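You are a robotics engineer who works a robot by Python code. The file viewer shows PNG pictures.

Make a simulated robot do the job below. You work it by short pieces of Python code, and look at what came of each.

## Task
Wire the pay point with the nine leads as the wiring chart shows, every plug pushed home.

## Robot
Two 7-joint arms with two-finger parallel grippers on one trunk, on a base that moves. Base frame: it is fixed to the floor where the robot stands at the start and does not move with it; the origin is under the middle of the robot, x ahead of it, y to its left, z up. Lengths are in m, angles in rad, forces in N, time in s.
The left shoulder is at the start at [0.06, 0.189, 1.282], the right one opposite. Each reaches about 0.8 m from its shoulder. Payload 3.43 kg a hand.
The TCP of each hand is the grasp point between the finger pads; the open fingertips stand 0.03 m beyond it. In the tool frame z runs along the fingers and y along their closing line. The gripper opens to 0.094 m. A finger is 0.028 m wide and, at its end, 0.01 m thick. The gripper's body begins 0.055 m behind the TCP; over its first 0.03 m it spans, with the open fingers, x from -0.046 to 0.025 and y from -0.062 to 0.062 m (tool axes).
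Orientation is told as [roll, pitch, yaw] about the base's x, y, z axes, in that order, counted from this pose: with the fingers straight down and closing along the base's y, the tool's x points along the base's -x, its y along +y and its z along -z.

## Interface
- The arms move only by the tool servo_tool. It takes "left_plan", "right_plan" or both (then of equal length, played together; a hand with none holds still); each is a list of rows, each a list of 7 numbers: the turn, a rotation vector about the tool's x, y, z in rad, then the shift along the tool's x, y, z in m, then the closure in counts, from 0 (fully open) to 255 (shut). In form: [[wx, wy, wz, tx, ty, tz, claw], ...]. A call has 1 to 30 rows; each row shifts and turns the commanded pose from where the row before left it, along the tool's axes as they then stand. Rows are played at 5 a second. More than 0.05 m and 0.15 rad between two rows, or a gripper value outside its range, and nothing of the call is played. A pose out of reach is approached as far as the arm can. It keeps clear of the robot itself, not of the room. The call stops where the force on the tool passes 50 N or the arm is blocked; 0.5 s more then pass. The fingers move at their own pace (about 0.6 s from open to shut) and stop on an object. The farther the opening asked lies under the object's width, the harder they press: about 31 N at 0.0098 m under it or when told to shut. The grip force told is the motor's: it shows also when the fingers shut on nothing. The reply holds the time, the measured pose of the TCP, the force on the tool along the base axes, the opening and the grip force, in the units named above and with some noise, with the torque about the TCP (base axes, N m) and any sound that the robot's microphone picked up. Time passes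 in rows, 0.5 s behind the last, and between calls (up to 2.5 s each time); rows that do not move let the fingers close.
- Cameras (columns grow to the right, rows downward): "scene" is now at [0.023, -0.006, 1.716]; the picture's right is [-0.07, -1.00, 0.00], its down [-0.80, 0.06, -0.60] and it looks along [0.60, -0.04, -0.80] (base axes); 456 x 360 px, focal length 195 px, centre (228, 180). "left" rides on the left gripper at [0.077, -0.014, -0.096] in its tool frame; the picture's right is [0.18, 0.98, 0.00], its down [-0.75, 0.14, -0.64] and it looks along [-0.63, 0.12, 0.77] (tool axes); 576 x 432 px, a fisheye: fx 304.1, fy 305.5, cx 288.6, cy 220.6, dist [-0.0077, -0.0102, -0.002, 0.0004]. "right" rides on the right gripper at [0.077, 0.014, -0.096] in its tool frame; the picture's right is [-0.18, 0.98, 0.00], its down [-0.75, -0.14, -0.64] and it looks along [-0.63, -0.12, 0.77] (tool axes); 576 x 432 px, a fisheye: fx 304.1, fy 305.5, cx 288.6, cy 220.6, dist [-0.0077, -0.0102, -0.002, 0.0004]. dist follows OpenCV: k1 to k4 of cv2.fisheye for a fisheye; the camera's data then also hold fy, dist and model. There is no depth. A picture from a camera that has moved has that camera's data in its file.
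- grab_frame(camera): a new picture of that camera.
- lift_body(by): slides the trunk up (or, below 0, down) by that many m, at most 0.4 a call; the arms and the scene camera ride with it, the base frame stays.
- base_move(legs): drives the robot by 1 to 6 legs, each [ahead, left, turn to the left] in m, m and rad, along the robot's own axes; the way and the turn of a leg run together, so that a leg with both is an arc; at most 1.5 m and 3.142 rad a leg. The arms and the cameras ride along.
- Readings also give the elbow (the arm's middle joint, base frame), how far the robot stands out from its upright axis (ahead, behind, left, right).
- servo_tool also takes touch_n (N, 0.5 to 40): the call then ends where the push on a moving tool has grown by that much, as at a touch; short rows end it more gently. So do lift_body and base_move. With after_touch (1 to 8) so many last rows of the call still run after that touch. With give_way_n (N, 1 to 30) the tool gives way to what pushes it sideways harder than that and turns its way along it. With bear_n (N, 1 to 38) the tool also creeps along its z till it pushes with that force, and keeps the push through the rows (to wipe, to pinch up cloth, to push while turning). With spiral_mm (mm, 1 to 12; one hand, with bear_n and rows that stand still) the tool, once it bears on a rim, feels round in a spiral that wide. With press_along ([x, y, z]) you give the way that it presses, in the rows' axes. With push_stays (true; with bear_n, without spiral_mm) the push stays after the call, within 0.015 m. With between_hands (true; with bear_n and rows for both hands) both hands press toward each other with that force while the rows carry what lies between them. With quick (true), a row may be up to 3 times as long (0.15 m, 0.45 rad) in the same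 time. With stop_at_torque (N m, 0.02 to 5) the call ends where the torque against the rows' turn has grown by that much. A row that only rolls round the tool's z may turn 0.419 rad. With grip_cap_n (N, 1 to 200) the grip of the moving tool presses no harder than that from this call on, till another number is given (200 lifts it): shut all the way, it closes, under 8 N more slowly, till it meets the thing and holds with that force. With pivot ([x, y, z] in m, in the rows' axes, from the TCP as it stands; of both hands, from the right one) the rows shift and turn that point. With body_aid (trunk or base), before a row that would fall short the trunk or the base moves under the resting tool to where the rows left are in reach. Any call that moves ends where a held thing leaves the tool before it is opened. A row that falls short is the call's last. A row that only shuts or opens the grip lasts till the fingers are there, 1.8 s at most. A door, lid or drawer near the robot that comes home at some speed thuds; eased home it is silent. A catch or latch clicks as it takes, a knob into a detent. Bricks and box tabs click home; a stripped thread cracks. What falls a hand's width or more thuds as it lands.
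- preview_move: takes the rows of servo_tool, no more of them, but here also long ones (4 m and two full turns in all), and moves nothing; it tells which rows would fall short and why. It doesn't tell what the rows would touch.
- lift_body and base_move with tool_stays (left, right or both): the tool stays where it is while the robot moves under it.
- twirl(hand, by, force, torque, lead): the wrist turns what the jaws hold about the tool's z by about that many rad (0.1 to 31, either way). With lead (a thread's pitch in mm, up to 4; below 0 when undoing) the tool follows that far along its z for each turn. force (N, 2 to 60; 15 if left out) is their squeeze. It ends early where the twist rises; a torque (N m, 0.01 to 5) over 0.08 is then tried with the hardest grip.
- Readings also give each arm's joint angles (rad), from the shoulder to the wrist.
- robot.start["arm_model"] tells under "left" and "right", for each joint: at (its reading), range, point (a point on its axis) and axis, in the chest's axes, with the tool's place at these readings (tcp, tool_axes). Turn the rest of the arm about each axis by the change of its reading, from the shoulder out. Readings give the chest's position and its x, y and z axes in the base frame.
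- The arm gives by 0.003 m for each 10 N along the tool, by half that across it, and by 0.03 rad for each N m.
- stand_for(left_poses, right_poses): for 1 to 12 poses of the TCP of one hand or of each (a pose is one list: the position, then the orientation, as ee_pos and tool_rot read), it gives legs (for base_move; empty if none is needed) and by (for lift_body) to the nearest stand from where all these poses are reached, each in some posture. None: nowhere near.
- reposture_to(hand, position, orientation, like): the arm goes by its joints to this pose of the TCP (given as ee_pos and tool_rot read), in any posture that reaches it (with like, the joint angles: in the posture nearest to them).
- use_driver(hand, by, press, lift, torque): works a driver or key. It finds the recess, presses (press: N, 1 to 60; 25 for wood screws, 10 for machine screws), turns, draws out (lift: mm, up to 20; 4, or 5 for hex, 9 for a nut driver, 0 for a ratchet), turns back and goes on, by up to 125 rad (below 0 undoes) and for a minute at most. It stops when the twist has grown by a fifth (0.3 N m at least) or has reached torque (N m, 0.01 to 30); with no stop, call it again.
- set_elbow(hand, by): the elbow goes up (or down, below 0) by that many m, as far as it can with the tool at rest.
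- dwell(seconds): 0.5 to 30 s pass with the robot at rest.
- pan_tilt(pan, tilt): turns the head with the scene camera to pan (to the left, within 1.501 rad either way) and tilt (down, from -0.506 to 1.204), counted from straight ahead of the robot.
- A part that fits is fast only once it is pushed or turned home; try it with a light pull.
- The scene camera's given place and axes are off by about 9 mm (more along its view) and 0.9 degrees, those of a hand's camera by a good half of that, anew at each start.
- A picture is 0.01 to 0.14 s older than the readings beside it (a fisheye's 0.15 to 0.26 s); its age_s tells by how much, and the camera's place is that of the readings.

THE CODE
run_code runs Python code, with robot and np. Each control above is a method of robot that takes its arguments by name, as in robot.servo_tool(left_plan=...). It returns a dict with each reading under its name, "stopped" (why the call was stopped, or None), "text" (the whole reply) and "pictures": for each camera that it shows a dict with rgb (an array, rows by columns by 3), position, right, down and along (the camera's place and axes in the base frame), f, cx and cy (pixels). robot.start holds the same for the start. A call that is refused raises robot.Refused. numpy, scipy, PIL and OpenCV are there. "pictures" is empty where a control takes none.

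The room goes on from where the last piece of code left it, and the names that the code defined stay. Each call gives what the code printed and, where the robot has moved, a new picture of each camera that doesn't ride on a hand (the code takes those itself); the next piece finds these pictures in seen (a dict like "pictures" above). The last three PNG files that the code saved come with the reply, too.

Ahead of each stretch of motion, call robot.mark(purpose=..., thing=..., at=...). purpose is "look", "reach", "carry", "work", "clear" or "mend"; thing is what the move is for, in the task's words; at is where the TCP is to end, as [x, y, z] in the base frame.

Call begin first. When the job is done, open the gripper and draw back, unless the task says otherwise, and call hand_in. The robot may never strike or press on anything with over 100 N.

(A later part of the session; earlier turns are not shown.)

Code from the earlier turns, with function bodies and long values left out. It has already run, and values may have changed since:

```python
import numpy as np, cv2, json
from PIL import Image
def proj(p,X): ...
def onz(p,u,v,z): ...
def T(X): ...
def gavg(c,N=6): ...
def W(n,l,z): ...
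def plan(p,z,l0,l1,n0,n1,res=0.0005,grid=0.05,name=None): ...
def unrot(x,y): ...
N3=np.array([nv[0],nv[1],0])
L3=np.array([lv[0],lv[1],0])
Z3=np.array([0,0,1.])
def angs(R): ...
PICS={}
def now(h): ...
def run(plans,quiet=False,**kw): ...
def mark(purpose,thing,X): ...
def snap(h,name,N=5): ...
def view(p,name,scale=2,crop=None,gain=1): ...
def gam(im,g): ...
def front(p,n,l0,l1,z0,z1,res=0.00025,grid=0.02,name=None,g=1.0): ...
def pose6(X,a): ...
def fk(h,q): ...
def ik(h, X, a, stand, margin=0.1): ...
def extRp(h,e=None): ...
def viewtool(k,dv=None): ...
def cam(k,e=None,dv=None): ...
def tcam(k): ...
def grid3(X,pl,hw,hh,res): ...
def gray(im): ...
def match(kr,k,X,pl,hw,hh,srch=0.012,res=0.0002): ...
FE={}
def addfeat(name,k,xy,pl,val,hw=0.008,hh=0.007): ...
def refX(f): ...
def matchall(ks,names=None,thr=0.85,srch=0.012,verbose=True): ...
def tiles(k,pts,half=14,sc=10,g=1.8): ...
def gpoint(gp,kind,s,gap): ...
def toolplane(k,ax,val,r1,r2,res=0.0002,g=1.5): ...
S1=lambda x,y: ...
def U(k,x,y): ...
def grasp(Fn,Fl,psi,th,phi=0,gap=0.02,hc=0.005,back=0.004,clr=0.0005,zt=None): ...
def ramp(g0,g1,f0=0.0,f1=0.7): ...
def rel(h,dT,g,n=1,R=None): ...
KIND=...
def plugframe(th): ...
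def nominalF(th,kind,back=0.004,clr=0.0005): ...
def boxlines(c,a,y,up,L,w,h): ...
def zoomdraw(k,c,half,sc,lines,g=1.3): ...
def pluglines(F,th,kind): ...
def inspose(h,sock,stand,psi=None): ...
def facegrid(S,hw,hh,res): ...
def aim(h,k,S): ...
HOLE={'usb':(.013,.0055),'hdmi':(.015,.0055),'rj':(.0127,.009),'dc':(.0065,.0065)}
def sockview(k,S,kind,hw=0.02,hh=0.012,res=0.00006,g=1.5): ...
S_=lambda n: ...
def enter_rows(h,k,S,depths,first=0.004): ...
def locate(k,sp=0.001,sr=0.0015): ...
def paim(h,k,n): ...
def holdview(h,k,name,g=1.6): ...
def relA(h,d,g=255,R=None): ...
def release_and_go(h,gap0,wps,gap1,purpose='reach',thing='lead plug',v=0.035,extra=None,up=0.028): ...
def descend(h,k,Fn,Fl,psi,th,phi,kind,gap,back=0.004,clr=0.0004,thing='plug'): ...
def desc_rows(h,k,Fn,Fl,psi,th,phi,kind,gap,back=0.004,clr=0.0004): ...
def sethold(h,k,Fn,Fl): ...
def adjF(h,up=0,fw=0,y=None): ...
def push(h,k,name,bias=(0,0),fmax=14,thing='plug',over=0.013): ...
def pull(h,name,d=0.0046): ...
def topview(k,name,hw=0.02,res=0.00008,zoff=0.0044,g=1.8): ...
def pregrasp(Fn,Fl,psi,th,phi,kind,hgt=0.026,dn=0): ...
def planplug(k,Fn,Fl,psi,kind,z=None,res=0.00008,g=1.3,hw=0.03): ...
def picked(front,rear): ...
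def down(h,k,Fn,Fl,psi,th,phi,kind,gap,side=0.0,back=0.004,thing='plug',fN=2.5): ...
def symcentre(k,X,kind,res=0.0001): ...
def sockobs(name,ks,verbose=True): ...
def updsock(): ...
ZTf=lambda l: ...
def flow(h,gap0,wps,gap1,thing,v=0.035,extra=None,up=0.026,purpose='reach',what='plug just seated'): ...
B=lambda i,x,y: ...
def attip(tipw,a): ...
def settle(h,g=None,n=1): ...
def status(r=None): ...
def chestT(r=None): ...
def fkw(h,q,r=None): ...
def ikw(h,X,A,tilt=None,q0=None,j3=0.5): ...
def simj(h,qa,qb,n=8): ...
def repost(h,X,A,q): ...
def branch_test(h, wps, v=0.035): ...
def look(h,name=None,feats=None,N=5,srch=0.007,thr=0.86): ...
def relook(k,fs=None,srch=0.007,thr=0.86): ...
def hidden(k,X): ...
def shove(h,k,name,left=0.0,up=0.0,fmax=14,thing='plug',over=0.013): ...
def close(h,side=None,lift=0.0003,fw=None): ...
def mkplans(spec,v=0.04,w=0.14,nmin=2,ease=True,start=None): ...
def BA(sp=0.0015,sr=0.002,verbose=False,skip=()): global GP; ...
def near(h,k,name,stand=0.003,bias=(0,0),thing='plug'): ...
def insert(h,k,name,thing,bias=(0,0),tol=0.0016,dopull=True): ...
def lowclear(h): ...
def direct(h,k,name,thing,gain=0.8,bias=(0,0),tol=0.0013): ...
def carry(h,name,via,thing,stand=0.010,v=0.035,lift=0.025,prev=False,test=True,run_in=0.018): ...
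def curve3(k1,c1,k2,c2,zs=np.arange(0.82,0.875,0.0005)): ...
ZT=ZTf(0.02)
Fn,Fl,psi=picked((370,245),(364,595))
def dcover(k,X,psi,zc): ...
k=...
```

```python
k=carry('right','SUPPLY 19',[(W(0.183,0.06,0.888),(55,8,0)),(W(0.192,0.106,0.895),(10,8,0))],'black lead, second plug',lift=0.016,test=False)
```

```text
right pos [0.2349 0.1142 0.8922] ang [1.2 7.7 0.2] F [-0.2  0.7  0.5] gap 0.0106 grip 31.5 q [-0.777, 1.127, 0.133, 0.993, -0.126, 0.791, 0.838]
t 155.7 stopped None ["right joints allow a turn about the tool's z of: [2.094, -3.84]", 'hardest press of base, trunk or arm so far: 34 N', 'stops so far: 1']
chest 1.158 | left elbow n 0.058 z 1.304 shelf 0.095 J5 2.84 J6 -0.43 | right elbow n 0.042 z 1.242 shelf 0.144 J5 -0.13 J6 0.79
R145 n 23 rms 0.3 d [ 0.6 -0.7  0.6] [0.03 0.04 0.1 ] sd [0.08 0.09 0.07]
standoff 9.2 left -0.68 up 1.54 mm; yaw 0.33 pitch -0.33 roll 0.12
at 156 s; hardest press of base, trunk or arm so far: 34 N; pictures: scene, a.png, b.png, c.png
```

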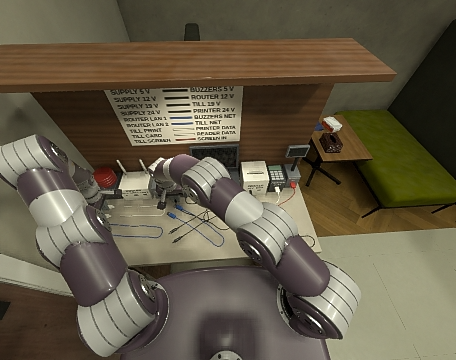

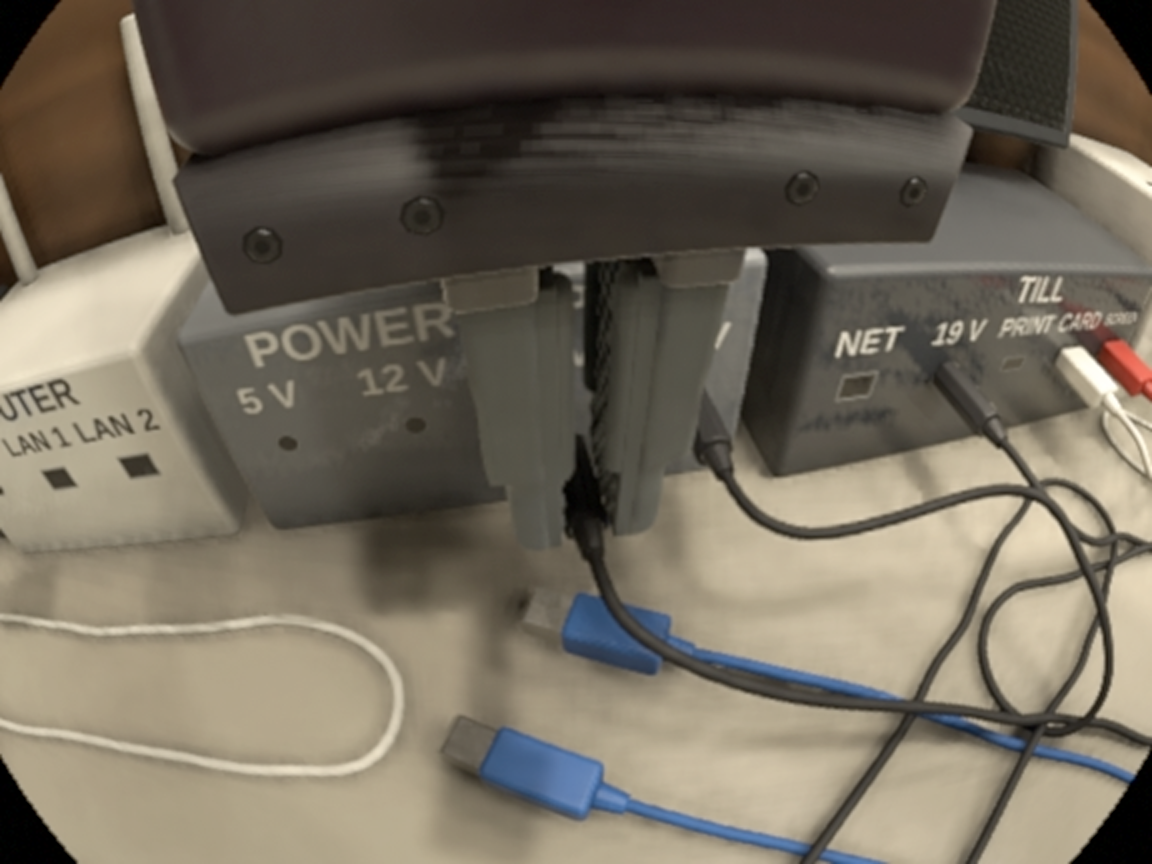

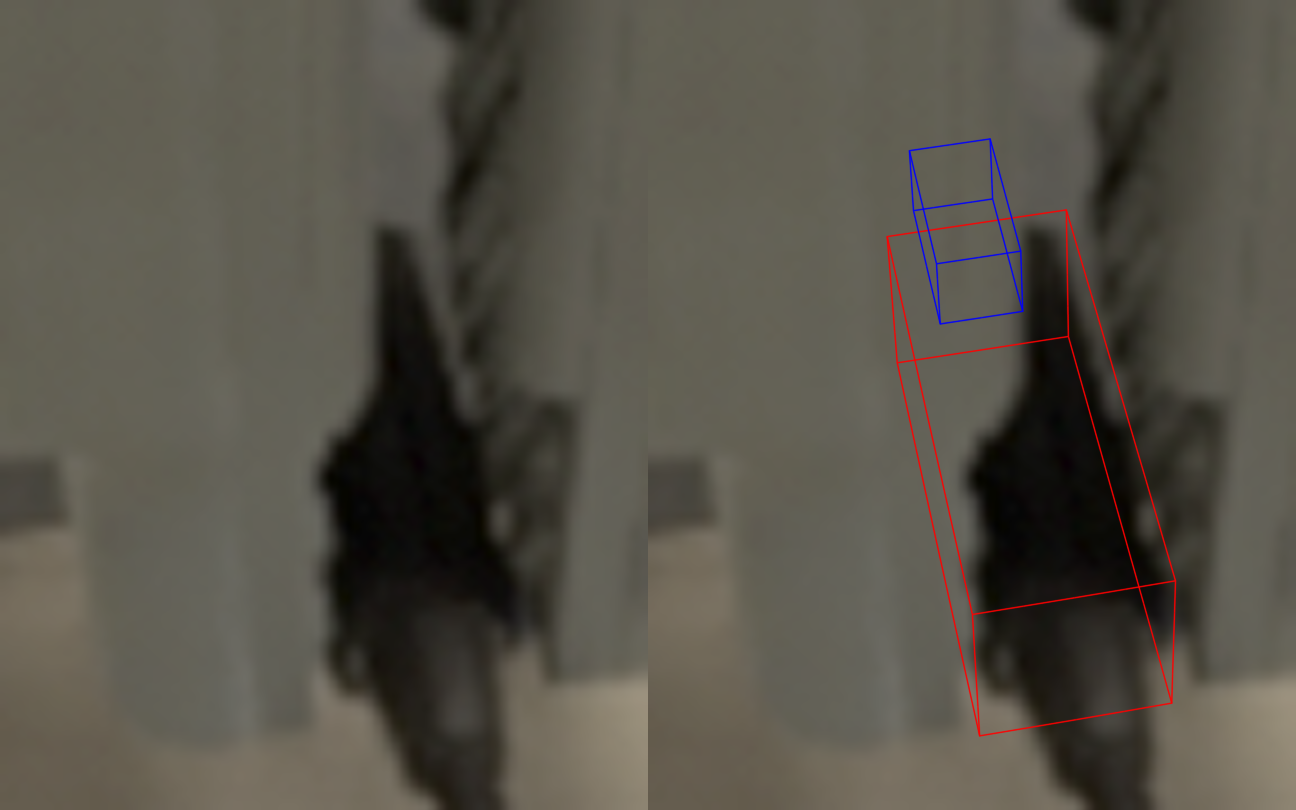

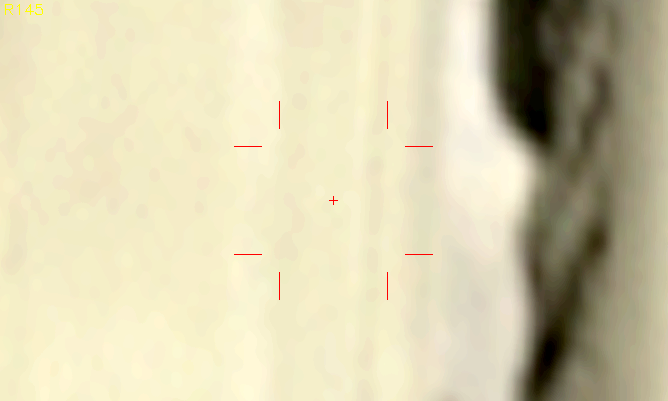

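```python
print(k)
k,ok=direct('right',k,'SUPPLY 19','black lead, second plug')
print(k,ok)
status()
```

```text
R145
near: F [ 0.4 -0.1 -0.2] None
R146 n 20 rms 0.31 d [-0.8  0.3  0.6] [-0.02  0.07  0.12] sd [0.08 0.09 0.07]
standoff 2.9 left 0.28 up -0.33 mm; yaw -0.13 pitch 0.14 roll 0.06
push: stopped in row 12 (r ['heard: snap'] F [-4.4  0.1  0.7]
chest 1.158 | left elbow n 0.061 z 1.304 shelf 0.092 J5 2.84 J6 -0.43 | right elbow n 0.051 z 1.221 shelf 0.152 J5 -0.11 J6 0.87
R147 n 19 rms 0.33 d [ 0.5 -0.6  0.2] [ 0.09  0.04 -0.  ] sd [0.07 0.07 0.06]
standoff -10.1 left -0.04 up -0.50 mm; yaw -0.14 pitch -0.58 roll -0.02
pull: F [ 4.1  2.3 -1.1] gap 0.0106 None []
R148 n 19 rms 0.33 d [-1.6 -0.3  0.6] [ 0.03  0.06 -0.03] sd [0.07 0.08 0.06]
standoff -10.1 left -0.06 up -0.41 mm; yaw -0.01 pitch 0.37 roll 0.30
R148 True
chest 1.158 | left elbow n 0.056 z 1.305 shelf 0.096 J5 2.84 J6 -0.43 | right elbow n 0.049 z 1.226 shelf 0.150 J5 -0.13 J6 0.83
at 161 s; hardest press of base, trunk or arm so far: 34 N; pictures: scene, b.png
```

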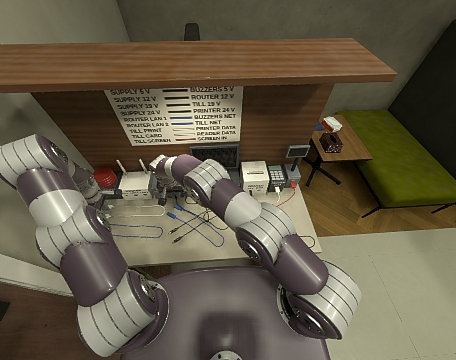

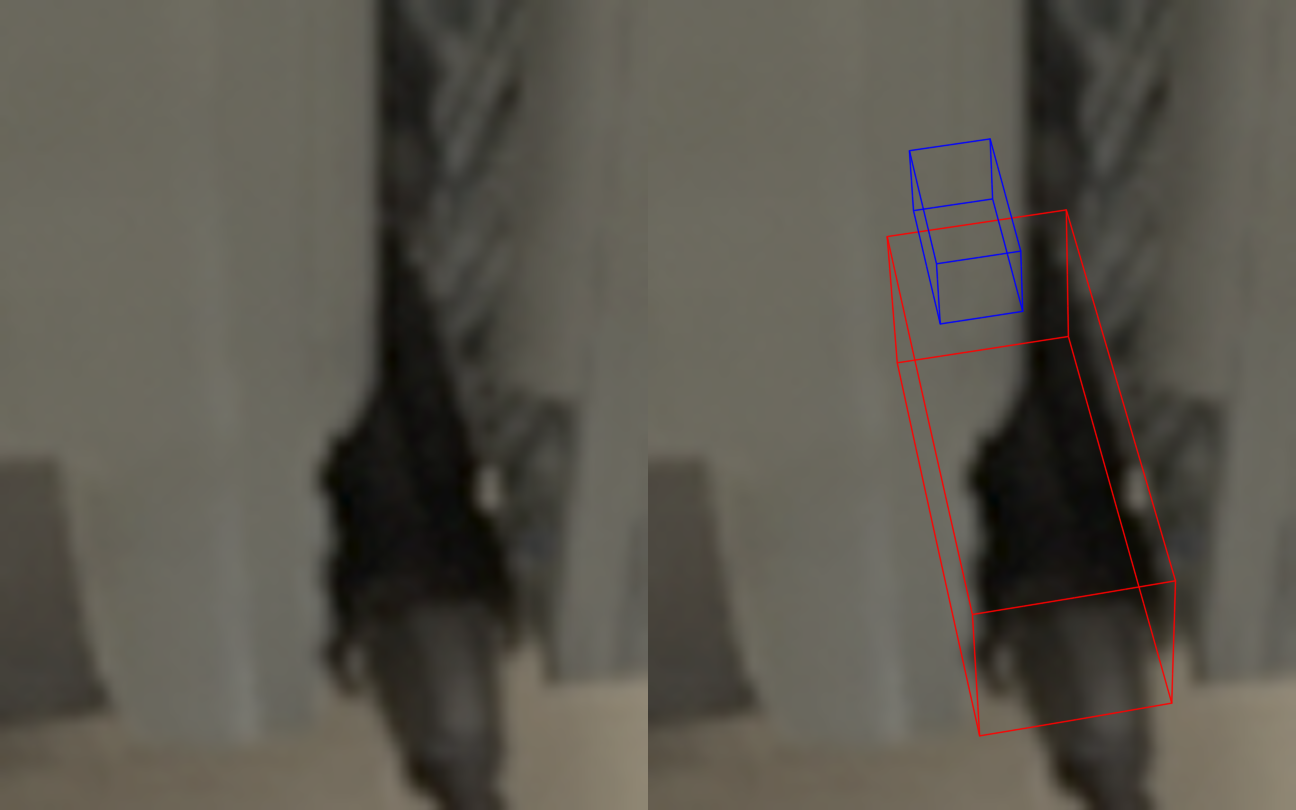

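```python
import inspect
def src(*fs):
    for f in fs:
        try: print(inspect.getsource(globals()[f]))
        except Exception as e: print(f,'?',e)
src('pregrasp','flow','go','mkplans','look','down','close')
```

```text
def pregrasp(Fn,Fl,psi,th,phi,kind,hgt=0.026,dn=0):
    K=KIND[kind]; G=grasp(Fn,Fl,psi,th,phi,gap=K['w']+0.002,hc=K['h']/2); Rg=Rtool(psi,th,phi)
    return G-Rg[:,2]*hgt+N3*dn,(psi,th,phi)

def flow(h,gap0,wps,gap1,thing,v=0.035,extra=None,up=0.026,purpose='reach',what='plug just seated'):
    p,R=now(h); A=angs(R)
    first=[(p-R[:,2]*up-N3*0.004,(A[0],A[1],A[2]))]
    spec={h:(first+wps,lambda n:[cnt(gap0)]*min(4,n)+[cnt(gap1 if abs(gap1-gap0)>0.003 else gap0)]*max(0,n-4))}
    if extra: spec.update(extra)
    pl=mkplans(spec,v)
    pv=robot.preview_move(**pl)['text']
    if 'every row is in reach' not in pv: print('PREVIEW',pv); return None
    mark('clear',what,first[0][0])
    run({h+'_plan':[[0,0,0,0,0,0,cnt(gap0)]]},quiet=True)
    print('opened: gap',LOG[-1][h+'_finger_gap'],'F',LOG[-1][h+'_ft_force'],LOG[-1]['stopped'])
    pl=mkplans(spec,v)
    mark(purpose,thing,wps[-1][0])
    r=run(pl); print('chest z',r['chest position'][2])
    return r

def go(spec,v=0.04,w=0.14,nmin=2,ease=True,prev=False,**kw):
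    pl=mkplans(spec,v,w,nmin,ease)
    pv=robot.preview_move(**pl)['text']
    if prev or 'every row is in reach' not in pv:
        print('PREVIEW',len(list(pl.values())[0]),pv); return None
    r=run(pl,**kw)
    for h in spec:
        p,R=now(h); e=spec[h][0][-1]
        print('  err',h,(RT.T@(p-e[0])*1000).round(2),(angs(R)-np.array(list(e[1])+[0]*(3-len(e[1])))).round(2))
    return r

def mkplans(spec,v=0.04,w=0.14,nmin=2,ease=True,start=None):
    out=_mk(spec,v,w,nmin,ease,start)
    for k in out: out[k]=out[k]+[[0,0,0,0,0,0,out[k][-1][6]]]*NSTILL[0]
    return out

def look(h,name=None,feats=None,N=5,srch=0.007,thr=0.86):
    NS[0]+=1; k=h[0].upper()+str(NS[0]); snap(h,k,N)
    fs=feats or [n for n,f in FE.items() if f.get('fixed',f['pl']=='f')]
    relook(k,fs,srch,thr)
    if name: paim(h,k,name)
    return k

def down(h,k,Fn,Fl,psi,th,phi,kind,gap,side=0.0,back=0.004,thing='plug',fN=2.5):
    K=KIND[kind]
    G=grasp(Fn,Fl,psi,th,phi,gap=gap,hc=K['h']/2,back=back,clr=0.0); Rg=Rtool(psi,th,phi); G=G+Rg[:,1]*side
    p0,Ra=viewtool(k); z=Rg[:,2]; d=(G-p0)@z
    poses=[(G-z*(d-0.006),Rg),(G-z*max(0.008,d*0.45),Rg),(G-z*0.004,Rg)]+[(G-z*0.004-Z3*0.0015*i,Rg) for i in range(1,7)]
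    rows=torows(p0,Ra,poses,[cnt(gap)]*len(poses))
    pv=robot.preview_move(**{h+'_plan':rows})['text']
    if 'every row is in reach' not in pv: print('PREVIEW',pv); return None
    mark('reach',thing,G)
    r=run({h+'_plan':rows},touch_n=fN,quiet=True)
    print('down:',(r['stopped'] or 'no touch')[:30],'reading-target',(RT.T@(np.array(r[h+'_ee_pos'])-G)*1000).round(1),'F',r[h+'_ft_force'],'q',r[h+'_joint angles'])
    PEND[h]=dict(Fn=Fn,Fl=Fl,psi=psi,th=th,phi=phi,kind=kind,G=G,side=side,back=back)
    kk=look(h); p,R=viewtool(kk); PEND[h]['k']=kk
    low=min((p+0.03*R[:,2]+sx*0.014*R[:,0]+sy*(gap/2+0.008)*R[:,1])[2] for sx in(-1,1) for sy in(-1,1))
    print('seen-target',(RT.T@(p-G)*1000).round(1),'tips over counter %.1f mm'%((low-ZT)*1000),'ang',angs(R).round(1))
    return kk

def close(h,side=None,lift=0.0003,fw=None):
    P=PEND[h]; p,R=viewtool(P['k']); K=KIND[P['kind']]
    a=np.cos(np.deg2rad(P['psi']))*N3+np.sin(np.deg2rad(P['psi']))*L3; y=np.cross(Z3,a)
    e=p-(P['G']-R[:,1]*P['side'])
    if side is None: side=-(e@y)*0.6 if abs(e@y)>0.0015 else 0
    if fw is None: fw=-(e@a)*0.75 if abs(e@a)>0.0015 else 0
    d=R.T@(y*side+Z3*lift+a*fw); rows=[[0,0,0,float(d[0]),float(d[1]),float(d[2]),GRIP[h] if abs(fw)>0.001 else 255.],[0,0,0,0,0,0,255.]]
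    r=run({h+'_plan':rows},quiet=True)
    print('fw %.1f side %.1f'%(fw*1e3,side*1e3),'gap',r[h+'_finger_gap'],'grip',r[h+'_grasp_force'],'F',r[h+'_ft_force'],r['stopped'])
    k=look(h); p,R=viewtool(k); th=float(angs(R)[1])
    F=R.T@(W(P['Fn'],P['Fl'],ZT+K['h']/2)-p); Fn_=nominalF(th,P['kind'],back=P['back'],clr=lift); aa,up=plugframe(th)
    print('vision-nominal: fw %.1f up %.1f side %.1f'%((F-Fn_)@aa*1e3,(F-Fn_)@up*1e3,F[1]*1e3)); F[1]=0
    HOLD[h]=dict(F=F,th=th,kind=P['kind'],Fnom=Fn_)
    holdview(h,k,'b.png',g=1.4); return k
at 161 s; hardest press of base, trunk or arm so far: 34 N; pictures: none, as the robot has not moved
```

```python
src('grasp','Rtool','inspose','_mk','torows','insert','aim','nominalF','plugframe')
ps=gavg('scene',8)
im=plan(ps,0.822,0.52,-0.55,-0.05,0.33,0.0008,name='a.png')
kl=look('left'); view(PICS[kl],'b.png',2,gain=1.2); view(PICS[k],'c.png',2,gain=1.3); print(kl)
print(T(now('left')[0]),angs(now('left')[1]),T(now('right')[0]),angs(now('right')[1]))
```

```text
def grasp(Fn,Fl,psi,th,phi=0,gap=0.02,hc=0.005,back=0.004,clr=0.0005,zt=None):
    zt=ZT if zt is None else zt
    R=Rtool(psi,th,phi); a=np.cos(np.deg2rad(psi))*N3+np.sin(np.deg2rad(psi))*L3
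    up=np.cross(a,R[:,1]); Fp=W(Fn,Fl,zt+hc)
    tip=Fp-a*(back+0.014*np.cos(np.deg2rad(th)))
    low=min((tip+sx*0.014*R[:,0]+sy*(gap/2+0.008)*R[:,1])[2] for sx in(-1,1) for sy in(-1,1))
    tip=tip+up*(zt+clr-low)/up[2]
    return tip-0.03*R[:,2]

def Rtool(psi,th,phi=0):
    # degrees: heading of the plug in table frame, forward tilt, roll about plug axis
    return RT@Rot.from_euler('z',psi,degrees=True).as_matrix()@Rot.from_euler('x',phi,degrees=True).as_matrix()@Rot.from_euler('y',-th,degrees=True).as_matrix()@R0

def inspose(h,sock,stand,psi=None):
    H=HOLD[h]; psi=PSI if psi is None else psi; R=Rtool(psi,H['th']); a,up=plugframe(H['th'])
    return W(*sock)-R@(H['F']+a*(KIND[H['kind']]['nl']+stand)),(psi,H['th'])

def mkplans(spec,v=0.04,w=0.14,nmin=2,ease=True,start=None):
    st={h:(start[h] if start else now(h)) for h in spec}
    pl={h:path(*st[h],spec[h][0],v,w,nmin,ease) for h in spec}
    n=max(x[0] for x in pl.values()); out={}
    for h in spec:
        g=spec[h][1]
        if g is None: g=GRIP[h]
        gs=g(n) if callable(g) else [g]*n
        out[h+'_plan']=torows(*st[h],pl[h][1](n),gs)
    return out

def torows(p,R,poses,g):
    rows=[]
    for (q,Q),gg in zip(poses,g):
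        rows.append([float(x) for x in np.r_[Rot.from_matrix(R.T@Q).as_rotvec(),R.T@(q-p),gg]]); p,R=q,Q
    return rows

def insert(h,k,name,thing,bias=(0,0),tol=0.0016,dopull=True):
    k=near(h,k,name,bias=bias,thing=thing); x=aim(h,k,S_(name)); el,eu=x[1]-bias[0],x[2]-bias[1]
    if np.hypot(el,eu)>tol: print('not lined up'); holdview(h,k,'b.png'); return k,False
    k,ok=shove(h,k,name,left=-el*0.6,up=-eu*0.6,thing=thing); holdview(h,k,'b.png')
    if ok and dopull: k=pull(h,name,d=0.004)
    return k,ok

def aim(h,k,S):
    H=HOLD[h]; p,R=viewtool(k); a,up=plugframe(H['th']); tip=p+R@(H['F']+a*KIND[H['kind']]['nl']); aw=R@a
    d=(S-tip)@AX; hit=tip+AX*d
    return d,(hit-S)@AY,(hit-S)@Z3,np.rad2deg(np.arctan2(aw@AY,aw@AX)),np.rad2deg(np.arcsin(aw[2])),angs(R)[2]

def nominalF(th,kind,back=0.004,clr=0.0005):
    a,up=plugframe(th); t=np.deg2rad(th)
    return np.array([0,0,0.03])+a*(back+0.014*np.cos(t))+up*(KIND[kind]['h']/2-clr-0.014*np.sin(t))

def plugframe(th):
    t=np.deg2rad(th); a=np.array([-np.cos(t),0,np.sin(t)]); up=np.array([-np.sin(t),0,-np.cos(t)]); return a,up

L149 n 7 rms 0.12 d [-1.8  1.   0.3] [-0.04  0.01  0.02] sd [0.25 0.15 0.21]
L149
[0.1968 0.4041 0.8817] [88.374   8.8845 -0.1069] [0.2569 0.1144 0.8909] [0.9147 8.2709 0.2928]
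at 161 s; hardest press of base, trunk or arm so far: 34 N; pictures: a.png, b.png, c.png
```

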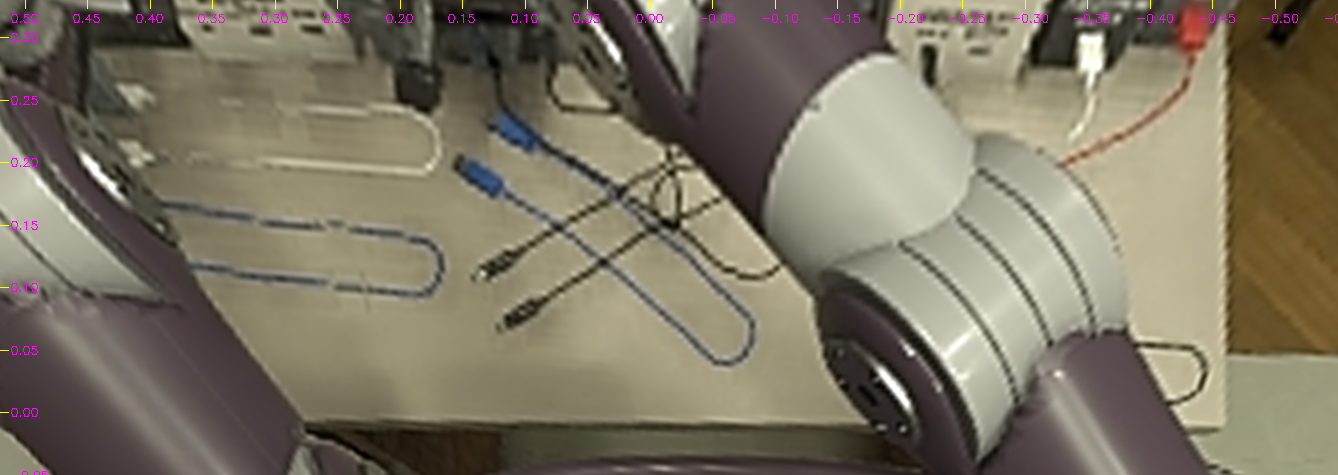

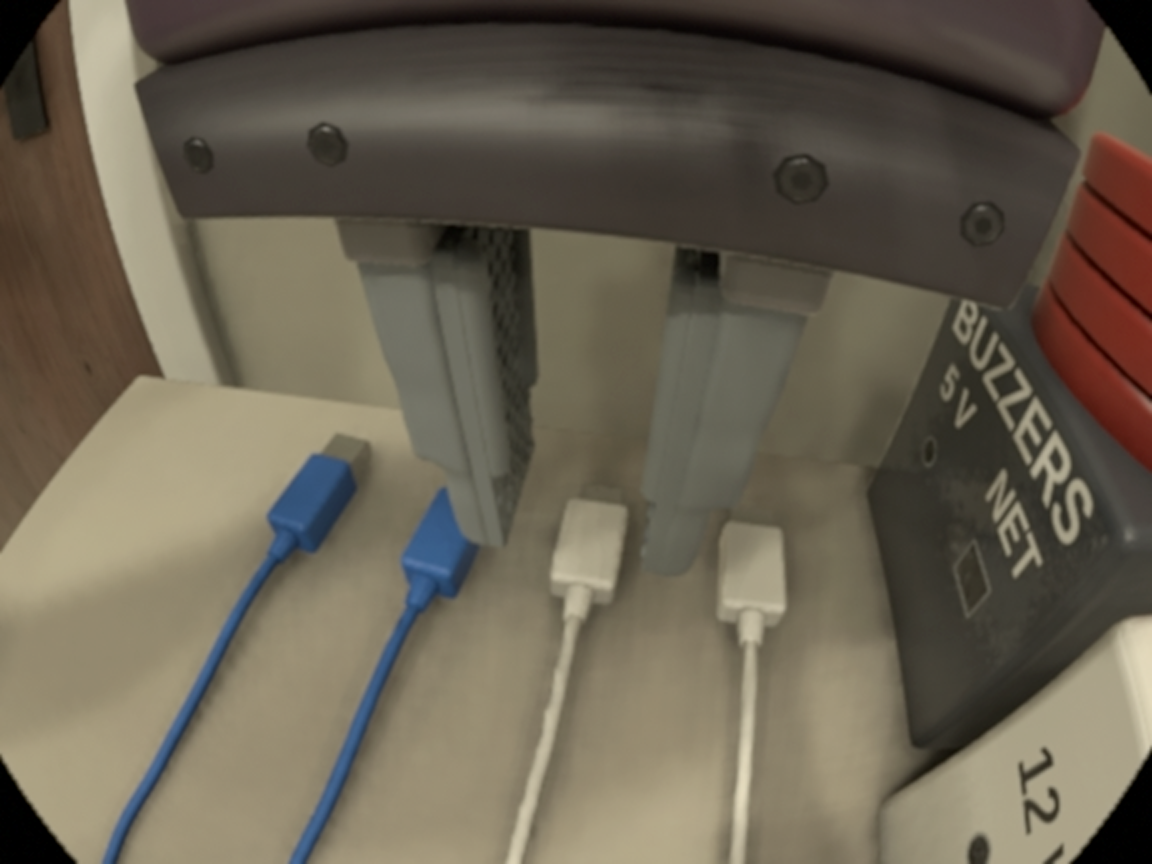

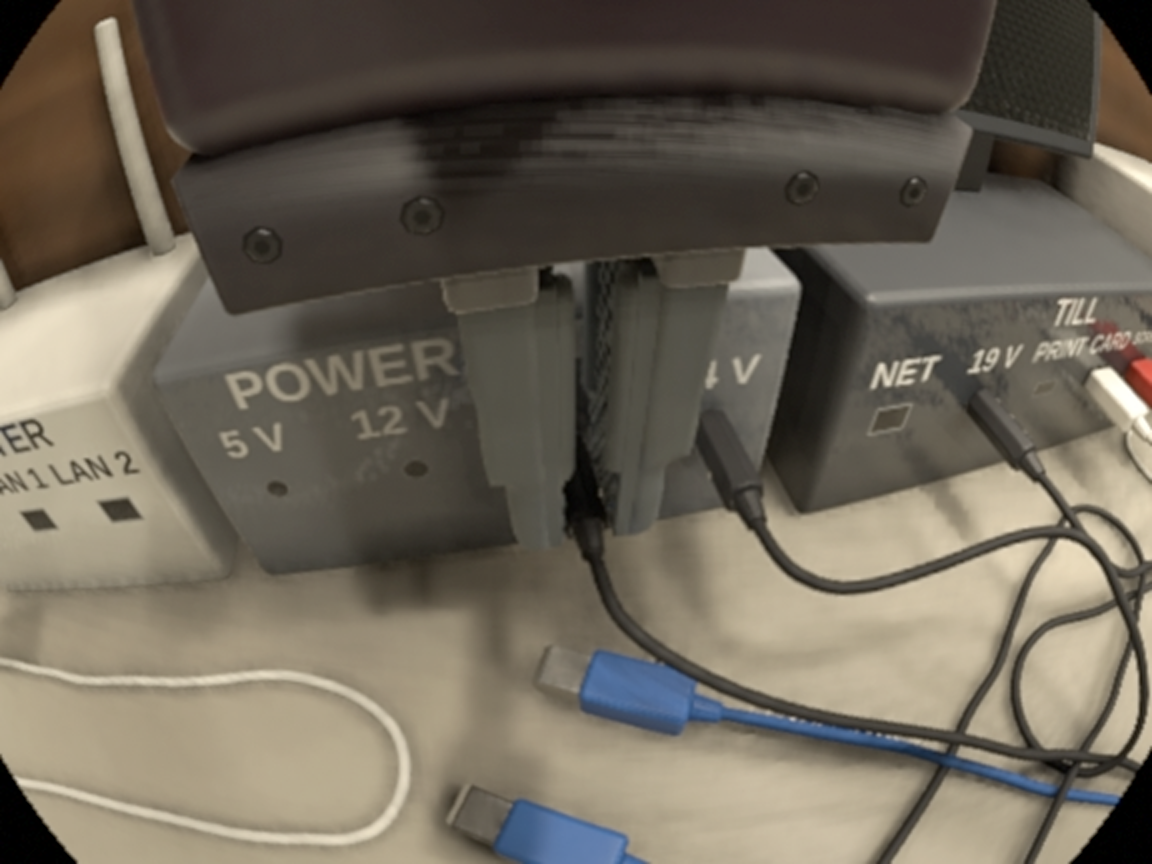

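```python
ZT=ZTf(0.12)
im1=planplug('R148',0.228,0.120,60,'rj',z=ZT+0.012)
Image.fromarray(im1).save('a.png')
ks=[x for x in PICS if x[0]=='R' and x[1:].isdigit() and int(x[1:])>=135]
for x in ks: print(x,T(viewtool(x)[0]).round(3),angs(viewtool(x)[1]).round(0))
print(HOLE)
```

```text
R135 [0.226 0.014 0.892] [ 91.   6. -12.]
R136 [0.236 0.02  0.855] [ 90.   6. -11.]
R137 [0.236 0.02  0.855] [ 90.   6. -11.]
R138 [ 0.226 -0.023  0.89 ] [ 1.  6. -0.]
R139 [ 0.234 -0.022  0.89 ] [1. 6. 0.]
R140 [ 0.248 -0.023  0.892] [1. 5. 0.]
R141 [ 0.247 -0.023  0.891] [1. 7. 0.]
R142 [0.199 0.012 0.871] [84.  8.  0.]
R143 [0.202 0.015 0.856] [84.  8. -0.]
R144 [0.202 0.015 0.856] [84.  8. -0.]
R145 [0.236 0.113 0.894] [1. 8. 0.]
R146 [0.242 0.114 0.892] [1. 8. 0.]
R147 [0.256 0.114 0.892] [ 1.  7. -0.]
R148 [0.255 0.114 0.892] [1. 8. 0.]
{'usb': (0.013, 0.0055), 'hdmi': (0.015, 0.0055), 'rj': (0.0127, 0.009), 'dc': (0.0065, 0.0065)}
at 161 s; hardest press of base, trunk or arm so far: 34 N; pictures: a.png
```

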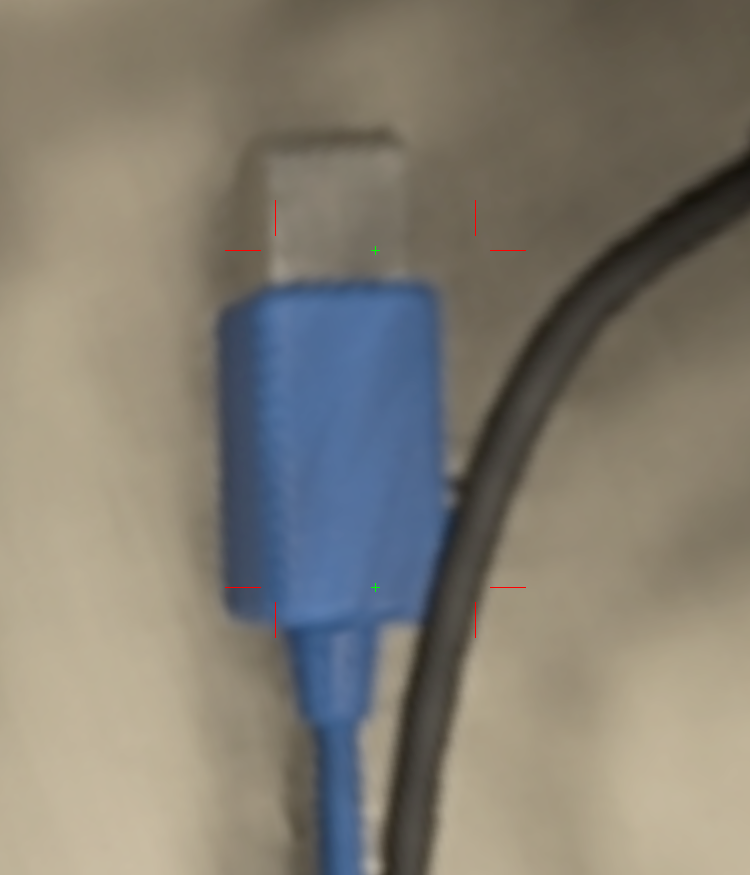

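```python
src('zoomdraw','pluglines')
def boxlines(Fn,Fl,psi,K,zt):
    a=np.cos(np.deg2rad(psi))*N3+np.sin(np.deg2rad(psi))*L3; y=np.cross(Z3,a); F=W(Fn,Fl,zt+K['h']/2)
    def bx(c0,c1,w,h):
        P=[[c+y*sy*w/2+Z3*sz*h/2 for sy,sz in((-1,-1),(1,-1),(1,1),(-1,1))] for c in (c0,c1)]
        L=[]
        for q in P: L+=[(q[i],q[(i+1)%4]) for i in range(4)]
        L+=[(P[0][i],P[1][i]) for i in range(4)]
        return L
    return bx(F,F-a*K['L'],K['w'],K['h']),bx(F,F+a*K['nl'],K['nw'],K['nh'])
def boxview(k,Fn,Fl,psi,K,zt,hs=(30,30),sc=9,g=1.3):
    a=np.cos(np.deg2rad(psi))*N3+np.sin(np.deg2rad(psi))*L3
    c=cam(k); uv=proj(c,W(Fn,Fl,zt+K['h']/2)-a*0.008)
    x0=int(round(575-uv[0]))-hs[0]; y0=int(round(431-uv[1]))-hs[1]
    im=np.pad(np.rot90(PICS[k]['rgb'],2),((100,100),(100,100),(0,0)))[y0+100:y0+100+2*hs[1],x0+100:x0+100+2*hs[0]]
    im=cv2.resize(gam(im,g),None,fx=sc,fy=sc,interpolation=cv2.INTER_CUBIC); raw=im.copy()
    for L,col in zip(boxlines(Fn,Fl,psi,K,zt),((255,0,0),(0,255,0))):
        for p,q in L:
            u=proj(c,np.linspace(p,q,5)); xy=np.c_[(575-u[:,0]-x0+0.5)*sc-0.5,(431-u[:,1]-y0+0.5)*sc-0.5]
            cv2.polylines(im,[np.round(xy*16).astype(np.int32)],False,col,1,cv2.LINE_AA,4)
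    cv2.putText(raw,'%s %d %d'%(k,x0,y0),(3,14),0,0.5,(255,255,0),1)
    return raw,im
Fn,Fl,psi=picked((352,285),(350,620))
Kt=dict(w=0.015,h=0.012,L=0.027,nw=0.0117,nh=0.008,nl=0.012)
ims=[boxview(x,Fn,Fl,psi,Kt,ZT,hs=(45,36),sc=5) for x in ['R148','R145','R141','R142']]
Image.fromarray(np.vstack([np.hstack([i[0] for i in ims]),np.hstack([i[1] for i in ims])])).save('a.png')
```

```text
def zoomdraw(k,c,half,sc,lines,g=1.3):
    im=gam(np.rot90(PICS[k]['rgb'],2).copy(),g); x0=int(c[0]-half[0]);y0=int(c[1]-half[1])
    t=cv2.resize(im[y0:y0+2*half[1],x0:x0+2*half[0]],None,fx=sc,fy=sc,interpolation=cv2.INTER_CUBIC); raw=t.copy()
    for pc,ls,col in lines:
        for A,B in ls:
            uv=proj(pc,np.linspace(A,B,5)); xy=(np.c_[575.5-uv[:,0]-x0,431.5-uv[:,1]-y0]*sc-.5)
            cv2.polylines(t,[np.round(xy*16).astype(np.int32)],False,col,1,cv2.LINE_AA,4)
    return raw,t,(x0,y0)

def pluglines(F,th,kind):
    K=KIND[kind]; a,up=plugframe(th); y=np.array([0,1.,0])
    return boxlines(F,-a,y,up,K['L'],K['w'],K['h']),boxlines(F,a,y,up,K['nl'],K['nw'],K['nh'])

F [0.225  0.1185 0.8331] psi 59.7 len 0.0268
at 161 s; hardest press of base, trunk or arm so far: 34 N; pictures: a.png
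```

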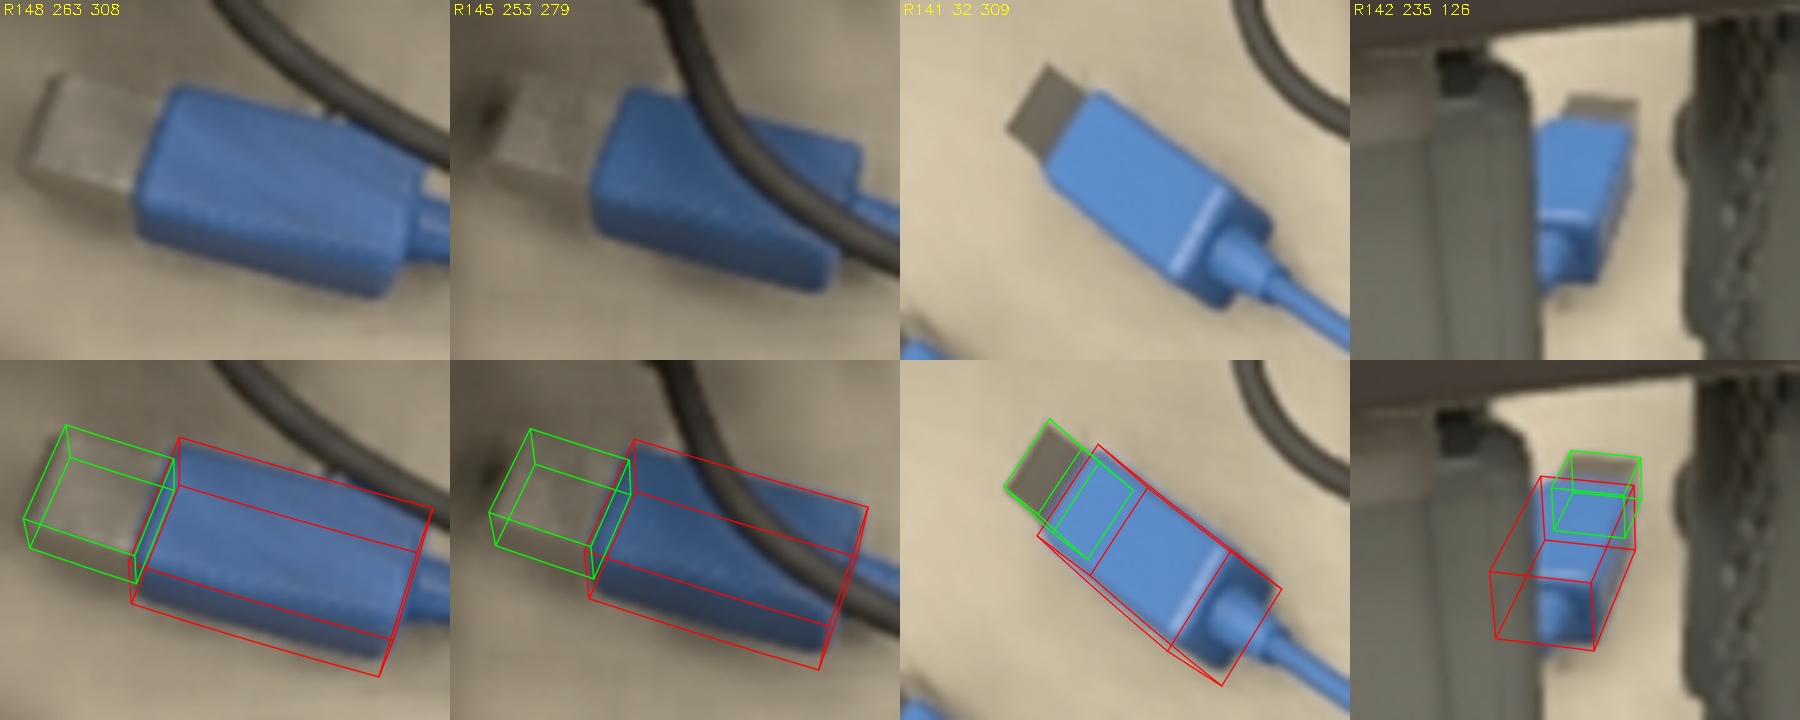

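```python
boxl2=boxlines
def boxlines(F,d,y,up,L,w,h):
    P=[[c+y*sy*w/2+up*sz*h/2 for sy,sz in((-1,-1),(1,-1),(1,1),(-1,1))] for c in (F,F+d*L)]
    Ls=[]
    for q in P: Ls+=[(q[i],q[(i+1)%4]) for i in range(4)]
    return Ls+[(P[0][i],P[1][i]) for i in range(4)]
def boxview(k,Fn,Fl,psi,K,zt,hs=(30,30),sc=9,g=1.3):
    a=np.cos(np.deg2rad(psi))*N3+np.sin(np.deg2rad(psi))*L3
    c=cam(k); uv=proj(c,W(Fn,Fl,zt+K['h']/2)-a*0.008)
    x0=int(round(575-uv[0]))-hs[0]; y0=int(round(431-uv[1]))-hs[1]
    im=np.pad(np.rot90(PICS[k]['rgb'],2),((100,100),(100,100),(0,0)))[y0+100:y0+100+2*hs[1],x0+100:x0+100+2*hs[0]]
    im=cv2.resize(gam(im,g),None,fx=sc,fy=sc,interpolation=cv2.INTER_CUBIC); raw=im.copy()
    for L,col in zip(boxl2(Fn,Fl,psi,K,zt),((255,0,0),(0,255,0))):
        for p,q in L:
            u=proj(c,np.linspace(p,q,5)); xy=np.c_[(575.5-u[:,0]-x0)*sc-0.5,(431.5-u[:,1]-y0)*sc-0.5]
            cv2.polylines(im,[np.round(xy*16).astype(np.int32)],False,col,1,cv2.LINE_AA,4)
    cv2.putText(raw,'%s %d %d'%(k,x0,y0),(3,14),0,0.5,(255,255,0),1)
    return raw,im
Kt=dict(w=0.014,h=0.011,L=0.026,nw=0.0115,nh=0.008,nl=0.012)
ims=[boxview(x,0.2247,0.1182,59.7,Kt,ZT,hs=(45,36),sc=6) for x in ['R148','R141','R142']]
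Image.fromarray(np.vstack([np.hstack([i[0] for i in ims]),np.hstack([i[1] for i in ims])])).save('a.png')
# left camera: B1 plugs
ZL=ZTf(0.43)
Image.fromarray(np.hstack([planplug('L149',0.116,0.431,85,'rj',z=ZL+0.011),planplug('L149',0.1955,0.430,88.5,'usb',z=ZL+0.009)])).save('b.png')
```

```text
at 161 s; hardest press of base, trunk or arm so far: 34 N; pictures: a.png, b.png
```

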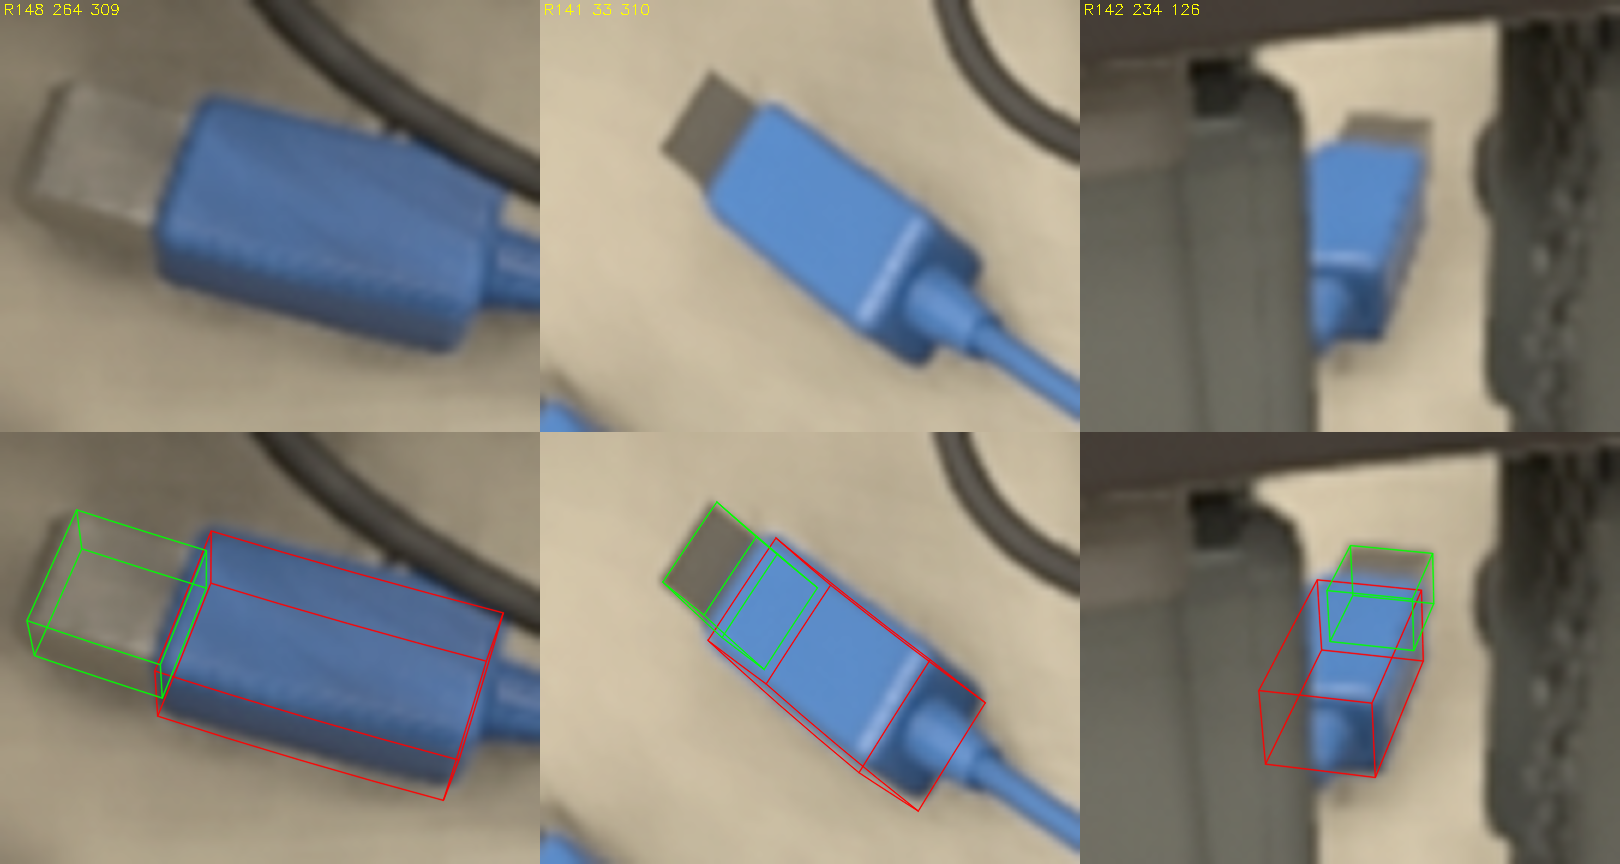

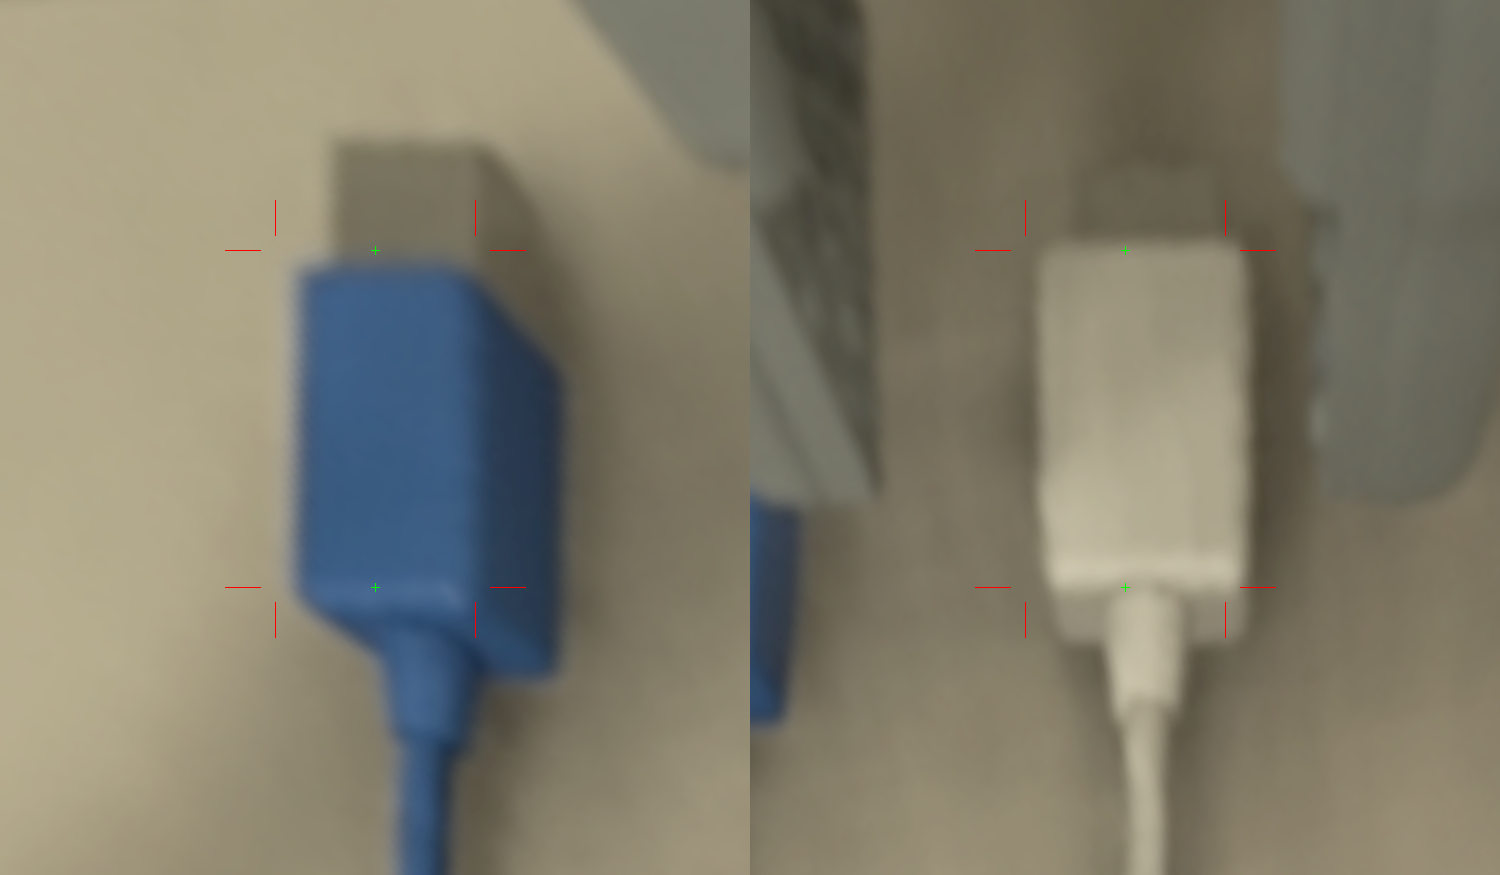

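```python
def tri(obs):
    A=np.zeros((3,3));b=np.zeros(3); rays=[]
    for k_,(x,y) in obs:
        c=cam(k_); u,v=unrot(x,y); P=onz(c,u,v,0.7); o=np.array(c['position']); d=(P-o)/np.linalg.norm(P-o); M=np.eye(3)-np.outer(d,d); A+=M;b+=M@o
    X=np.linalg.solve(A,b)
    return X,[np.round(proj(cam(k_),X)-np.array(unrot(*xy)),2) for k_,xy in obs]
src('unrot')
f=lambda x0,y0,off,x,y:(x0+(x-off+.5)/6,y0+(y+.5)/6)
XR,e1=tri([('R141',f(33,310,540,712,71)),('R142',f(234,126,1080,1433,120)),('R148',f(264,309,0,76,81))])
XL,e2=tri([('R141',f(33,310,540,660,147)),('R142',f(234,126,1080,1349,114)),('R148',f(264,309,0,30,182))])
print(T(XR),e1,T(XL),e2,np.linalg.norm(XR-XL),ZT)
```

```text
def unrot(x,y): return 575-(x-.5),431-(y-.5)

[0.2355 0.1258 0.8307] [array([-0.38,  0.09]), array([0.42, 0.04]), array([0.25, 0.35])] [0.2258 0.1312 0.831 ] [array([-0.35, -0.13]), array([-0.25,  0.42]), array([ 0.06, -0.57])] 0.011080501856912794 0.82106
at 161 s; hardest press of base, trunk or arm so far: 34 N; pictures: none, as the robot has not moved
```

```python
KIND['rj']=dict(w=.015,h=.012,L=.027,nw=.0115,nh=.008,nl=.012)
ZT=ZTf(0.14)
Image.fromarray(planplug('R145',0.191,0.146,60,'rj')).save('a.png')
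plan(cam('R148'),0.823,0.25,-0.12,0.12,0.30,0.0003,name='b.png');
plan(cam('R141'),0.823,0.25,-0.17,0.10,0.30,0.0003,name='c.png');
```

```text
at 161 s; hardest press of base, trunk or arm so far: 34 N; pictures: a.png, b.png, c.png
```

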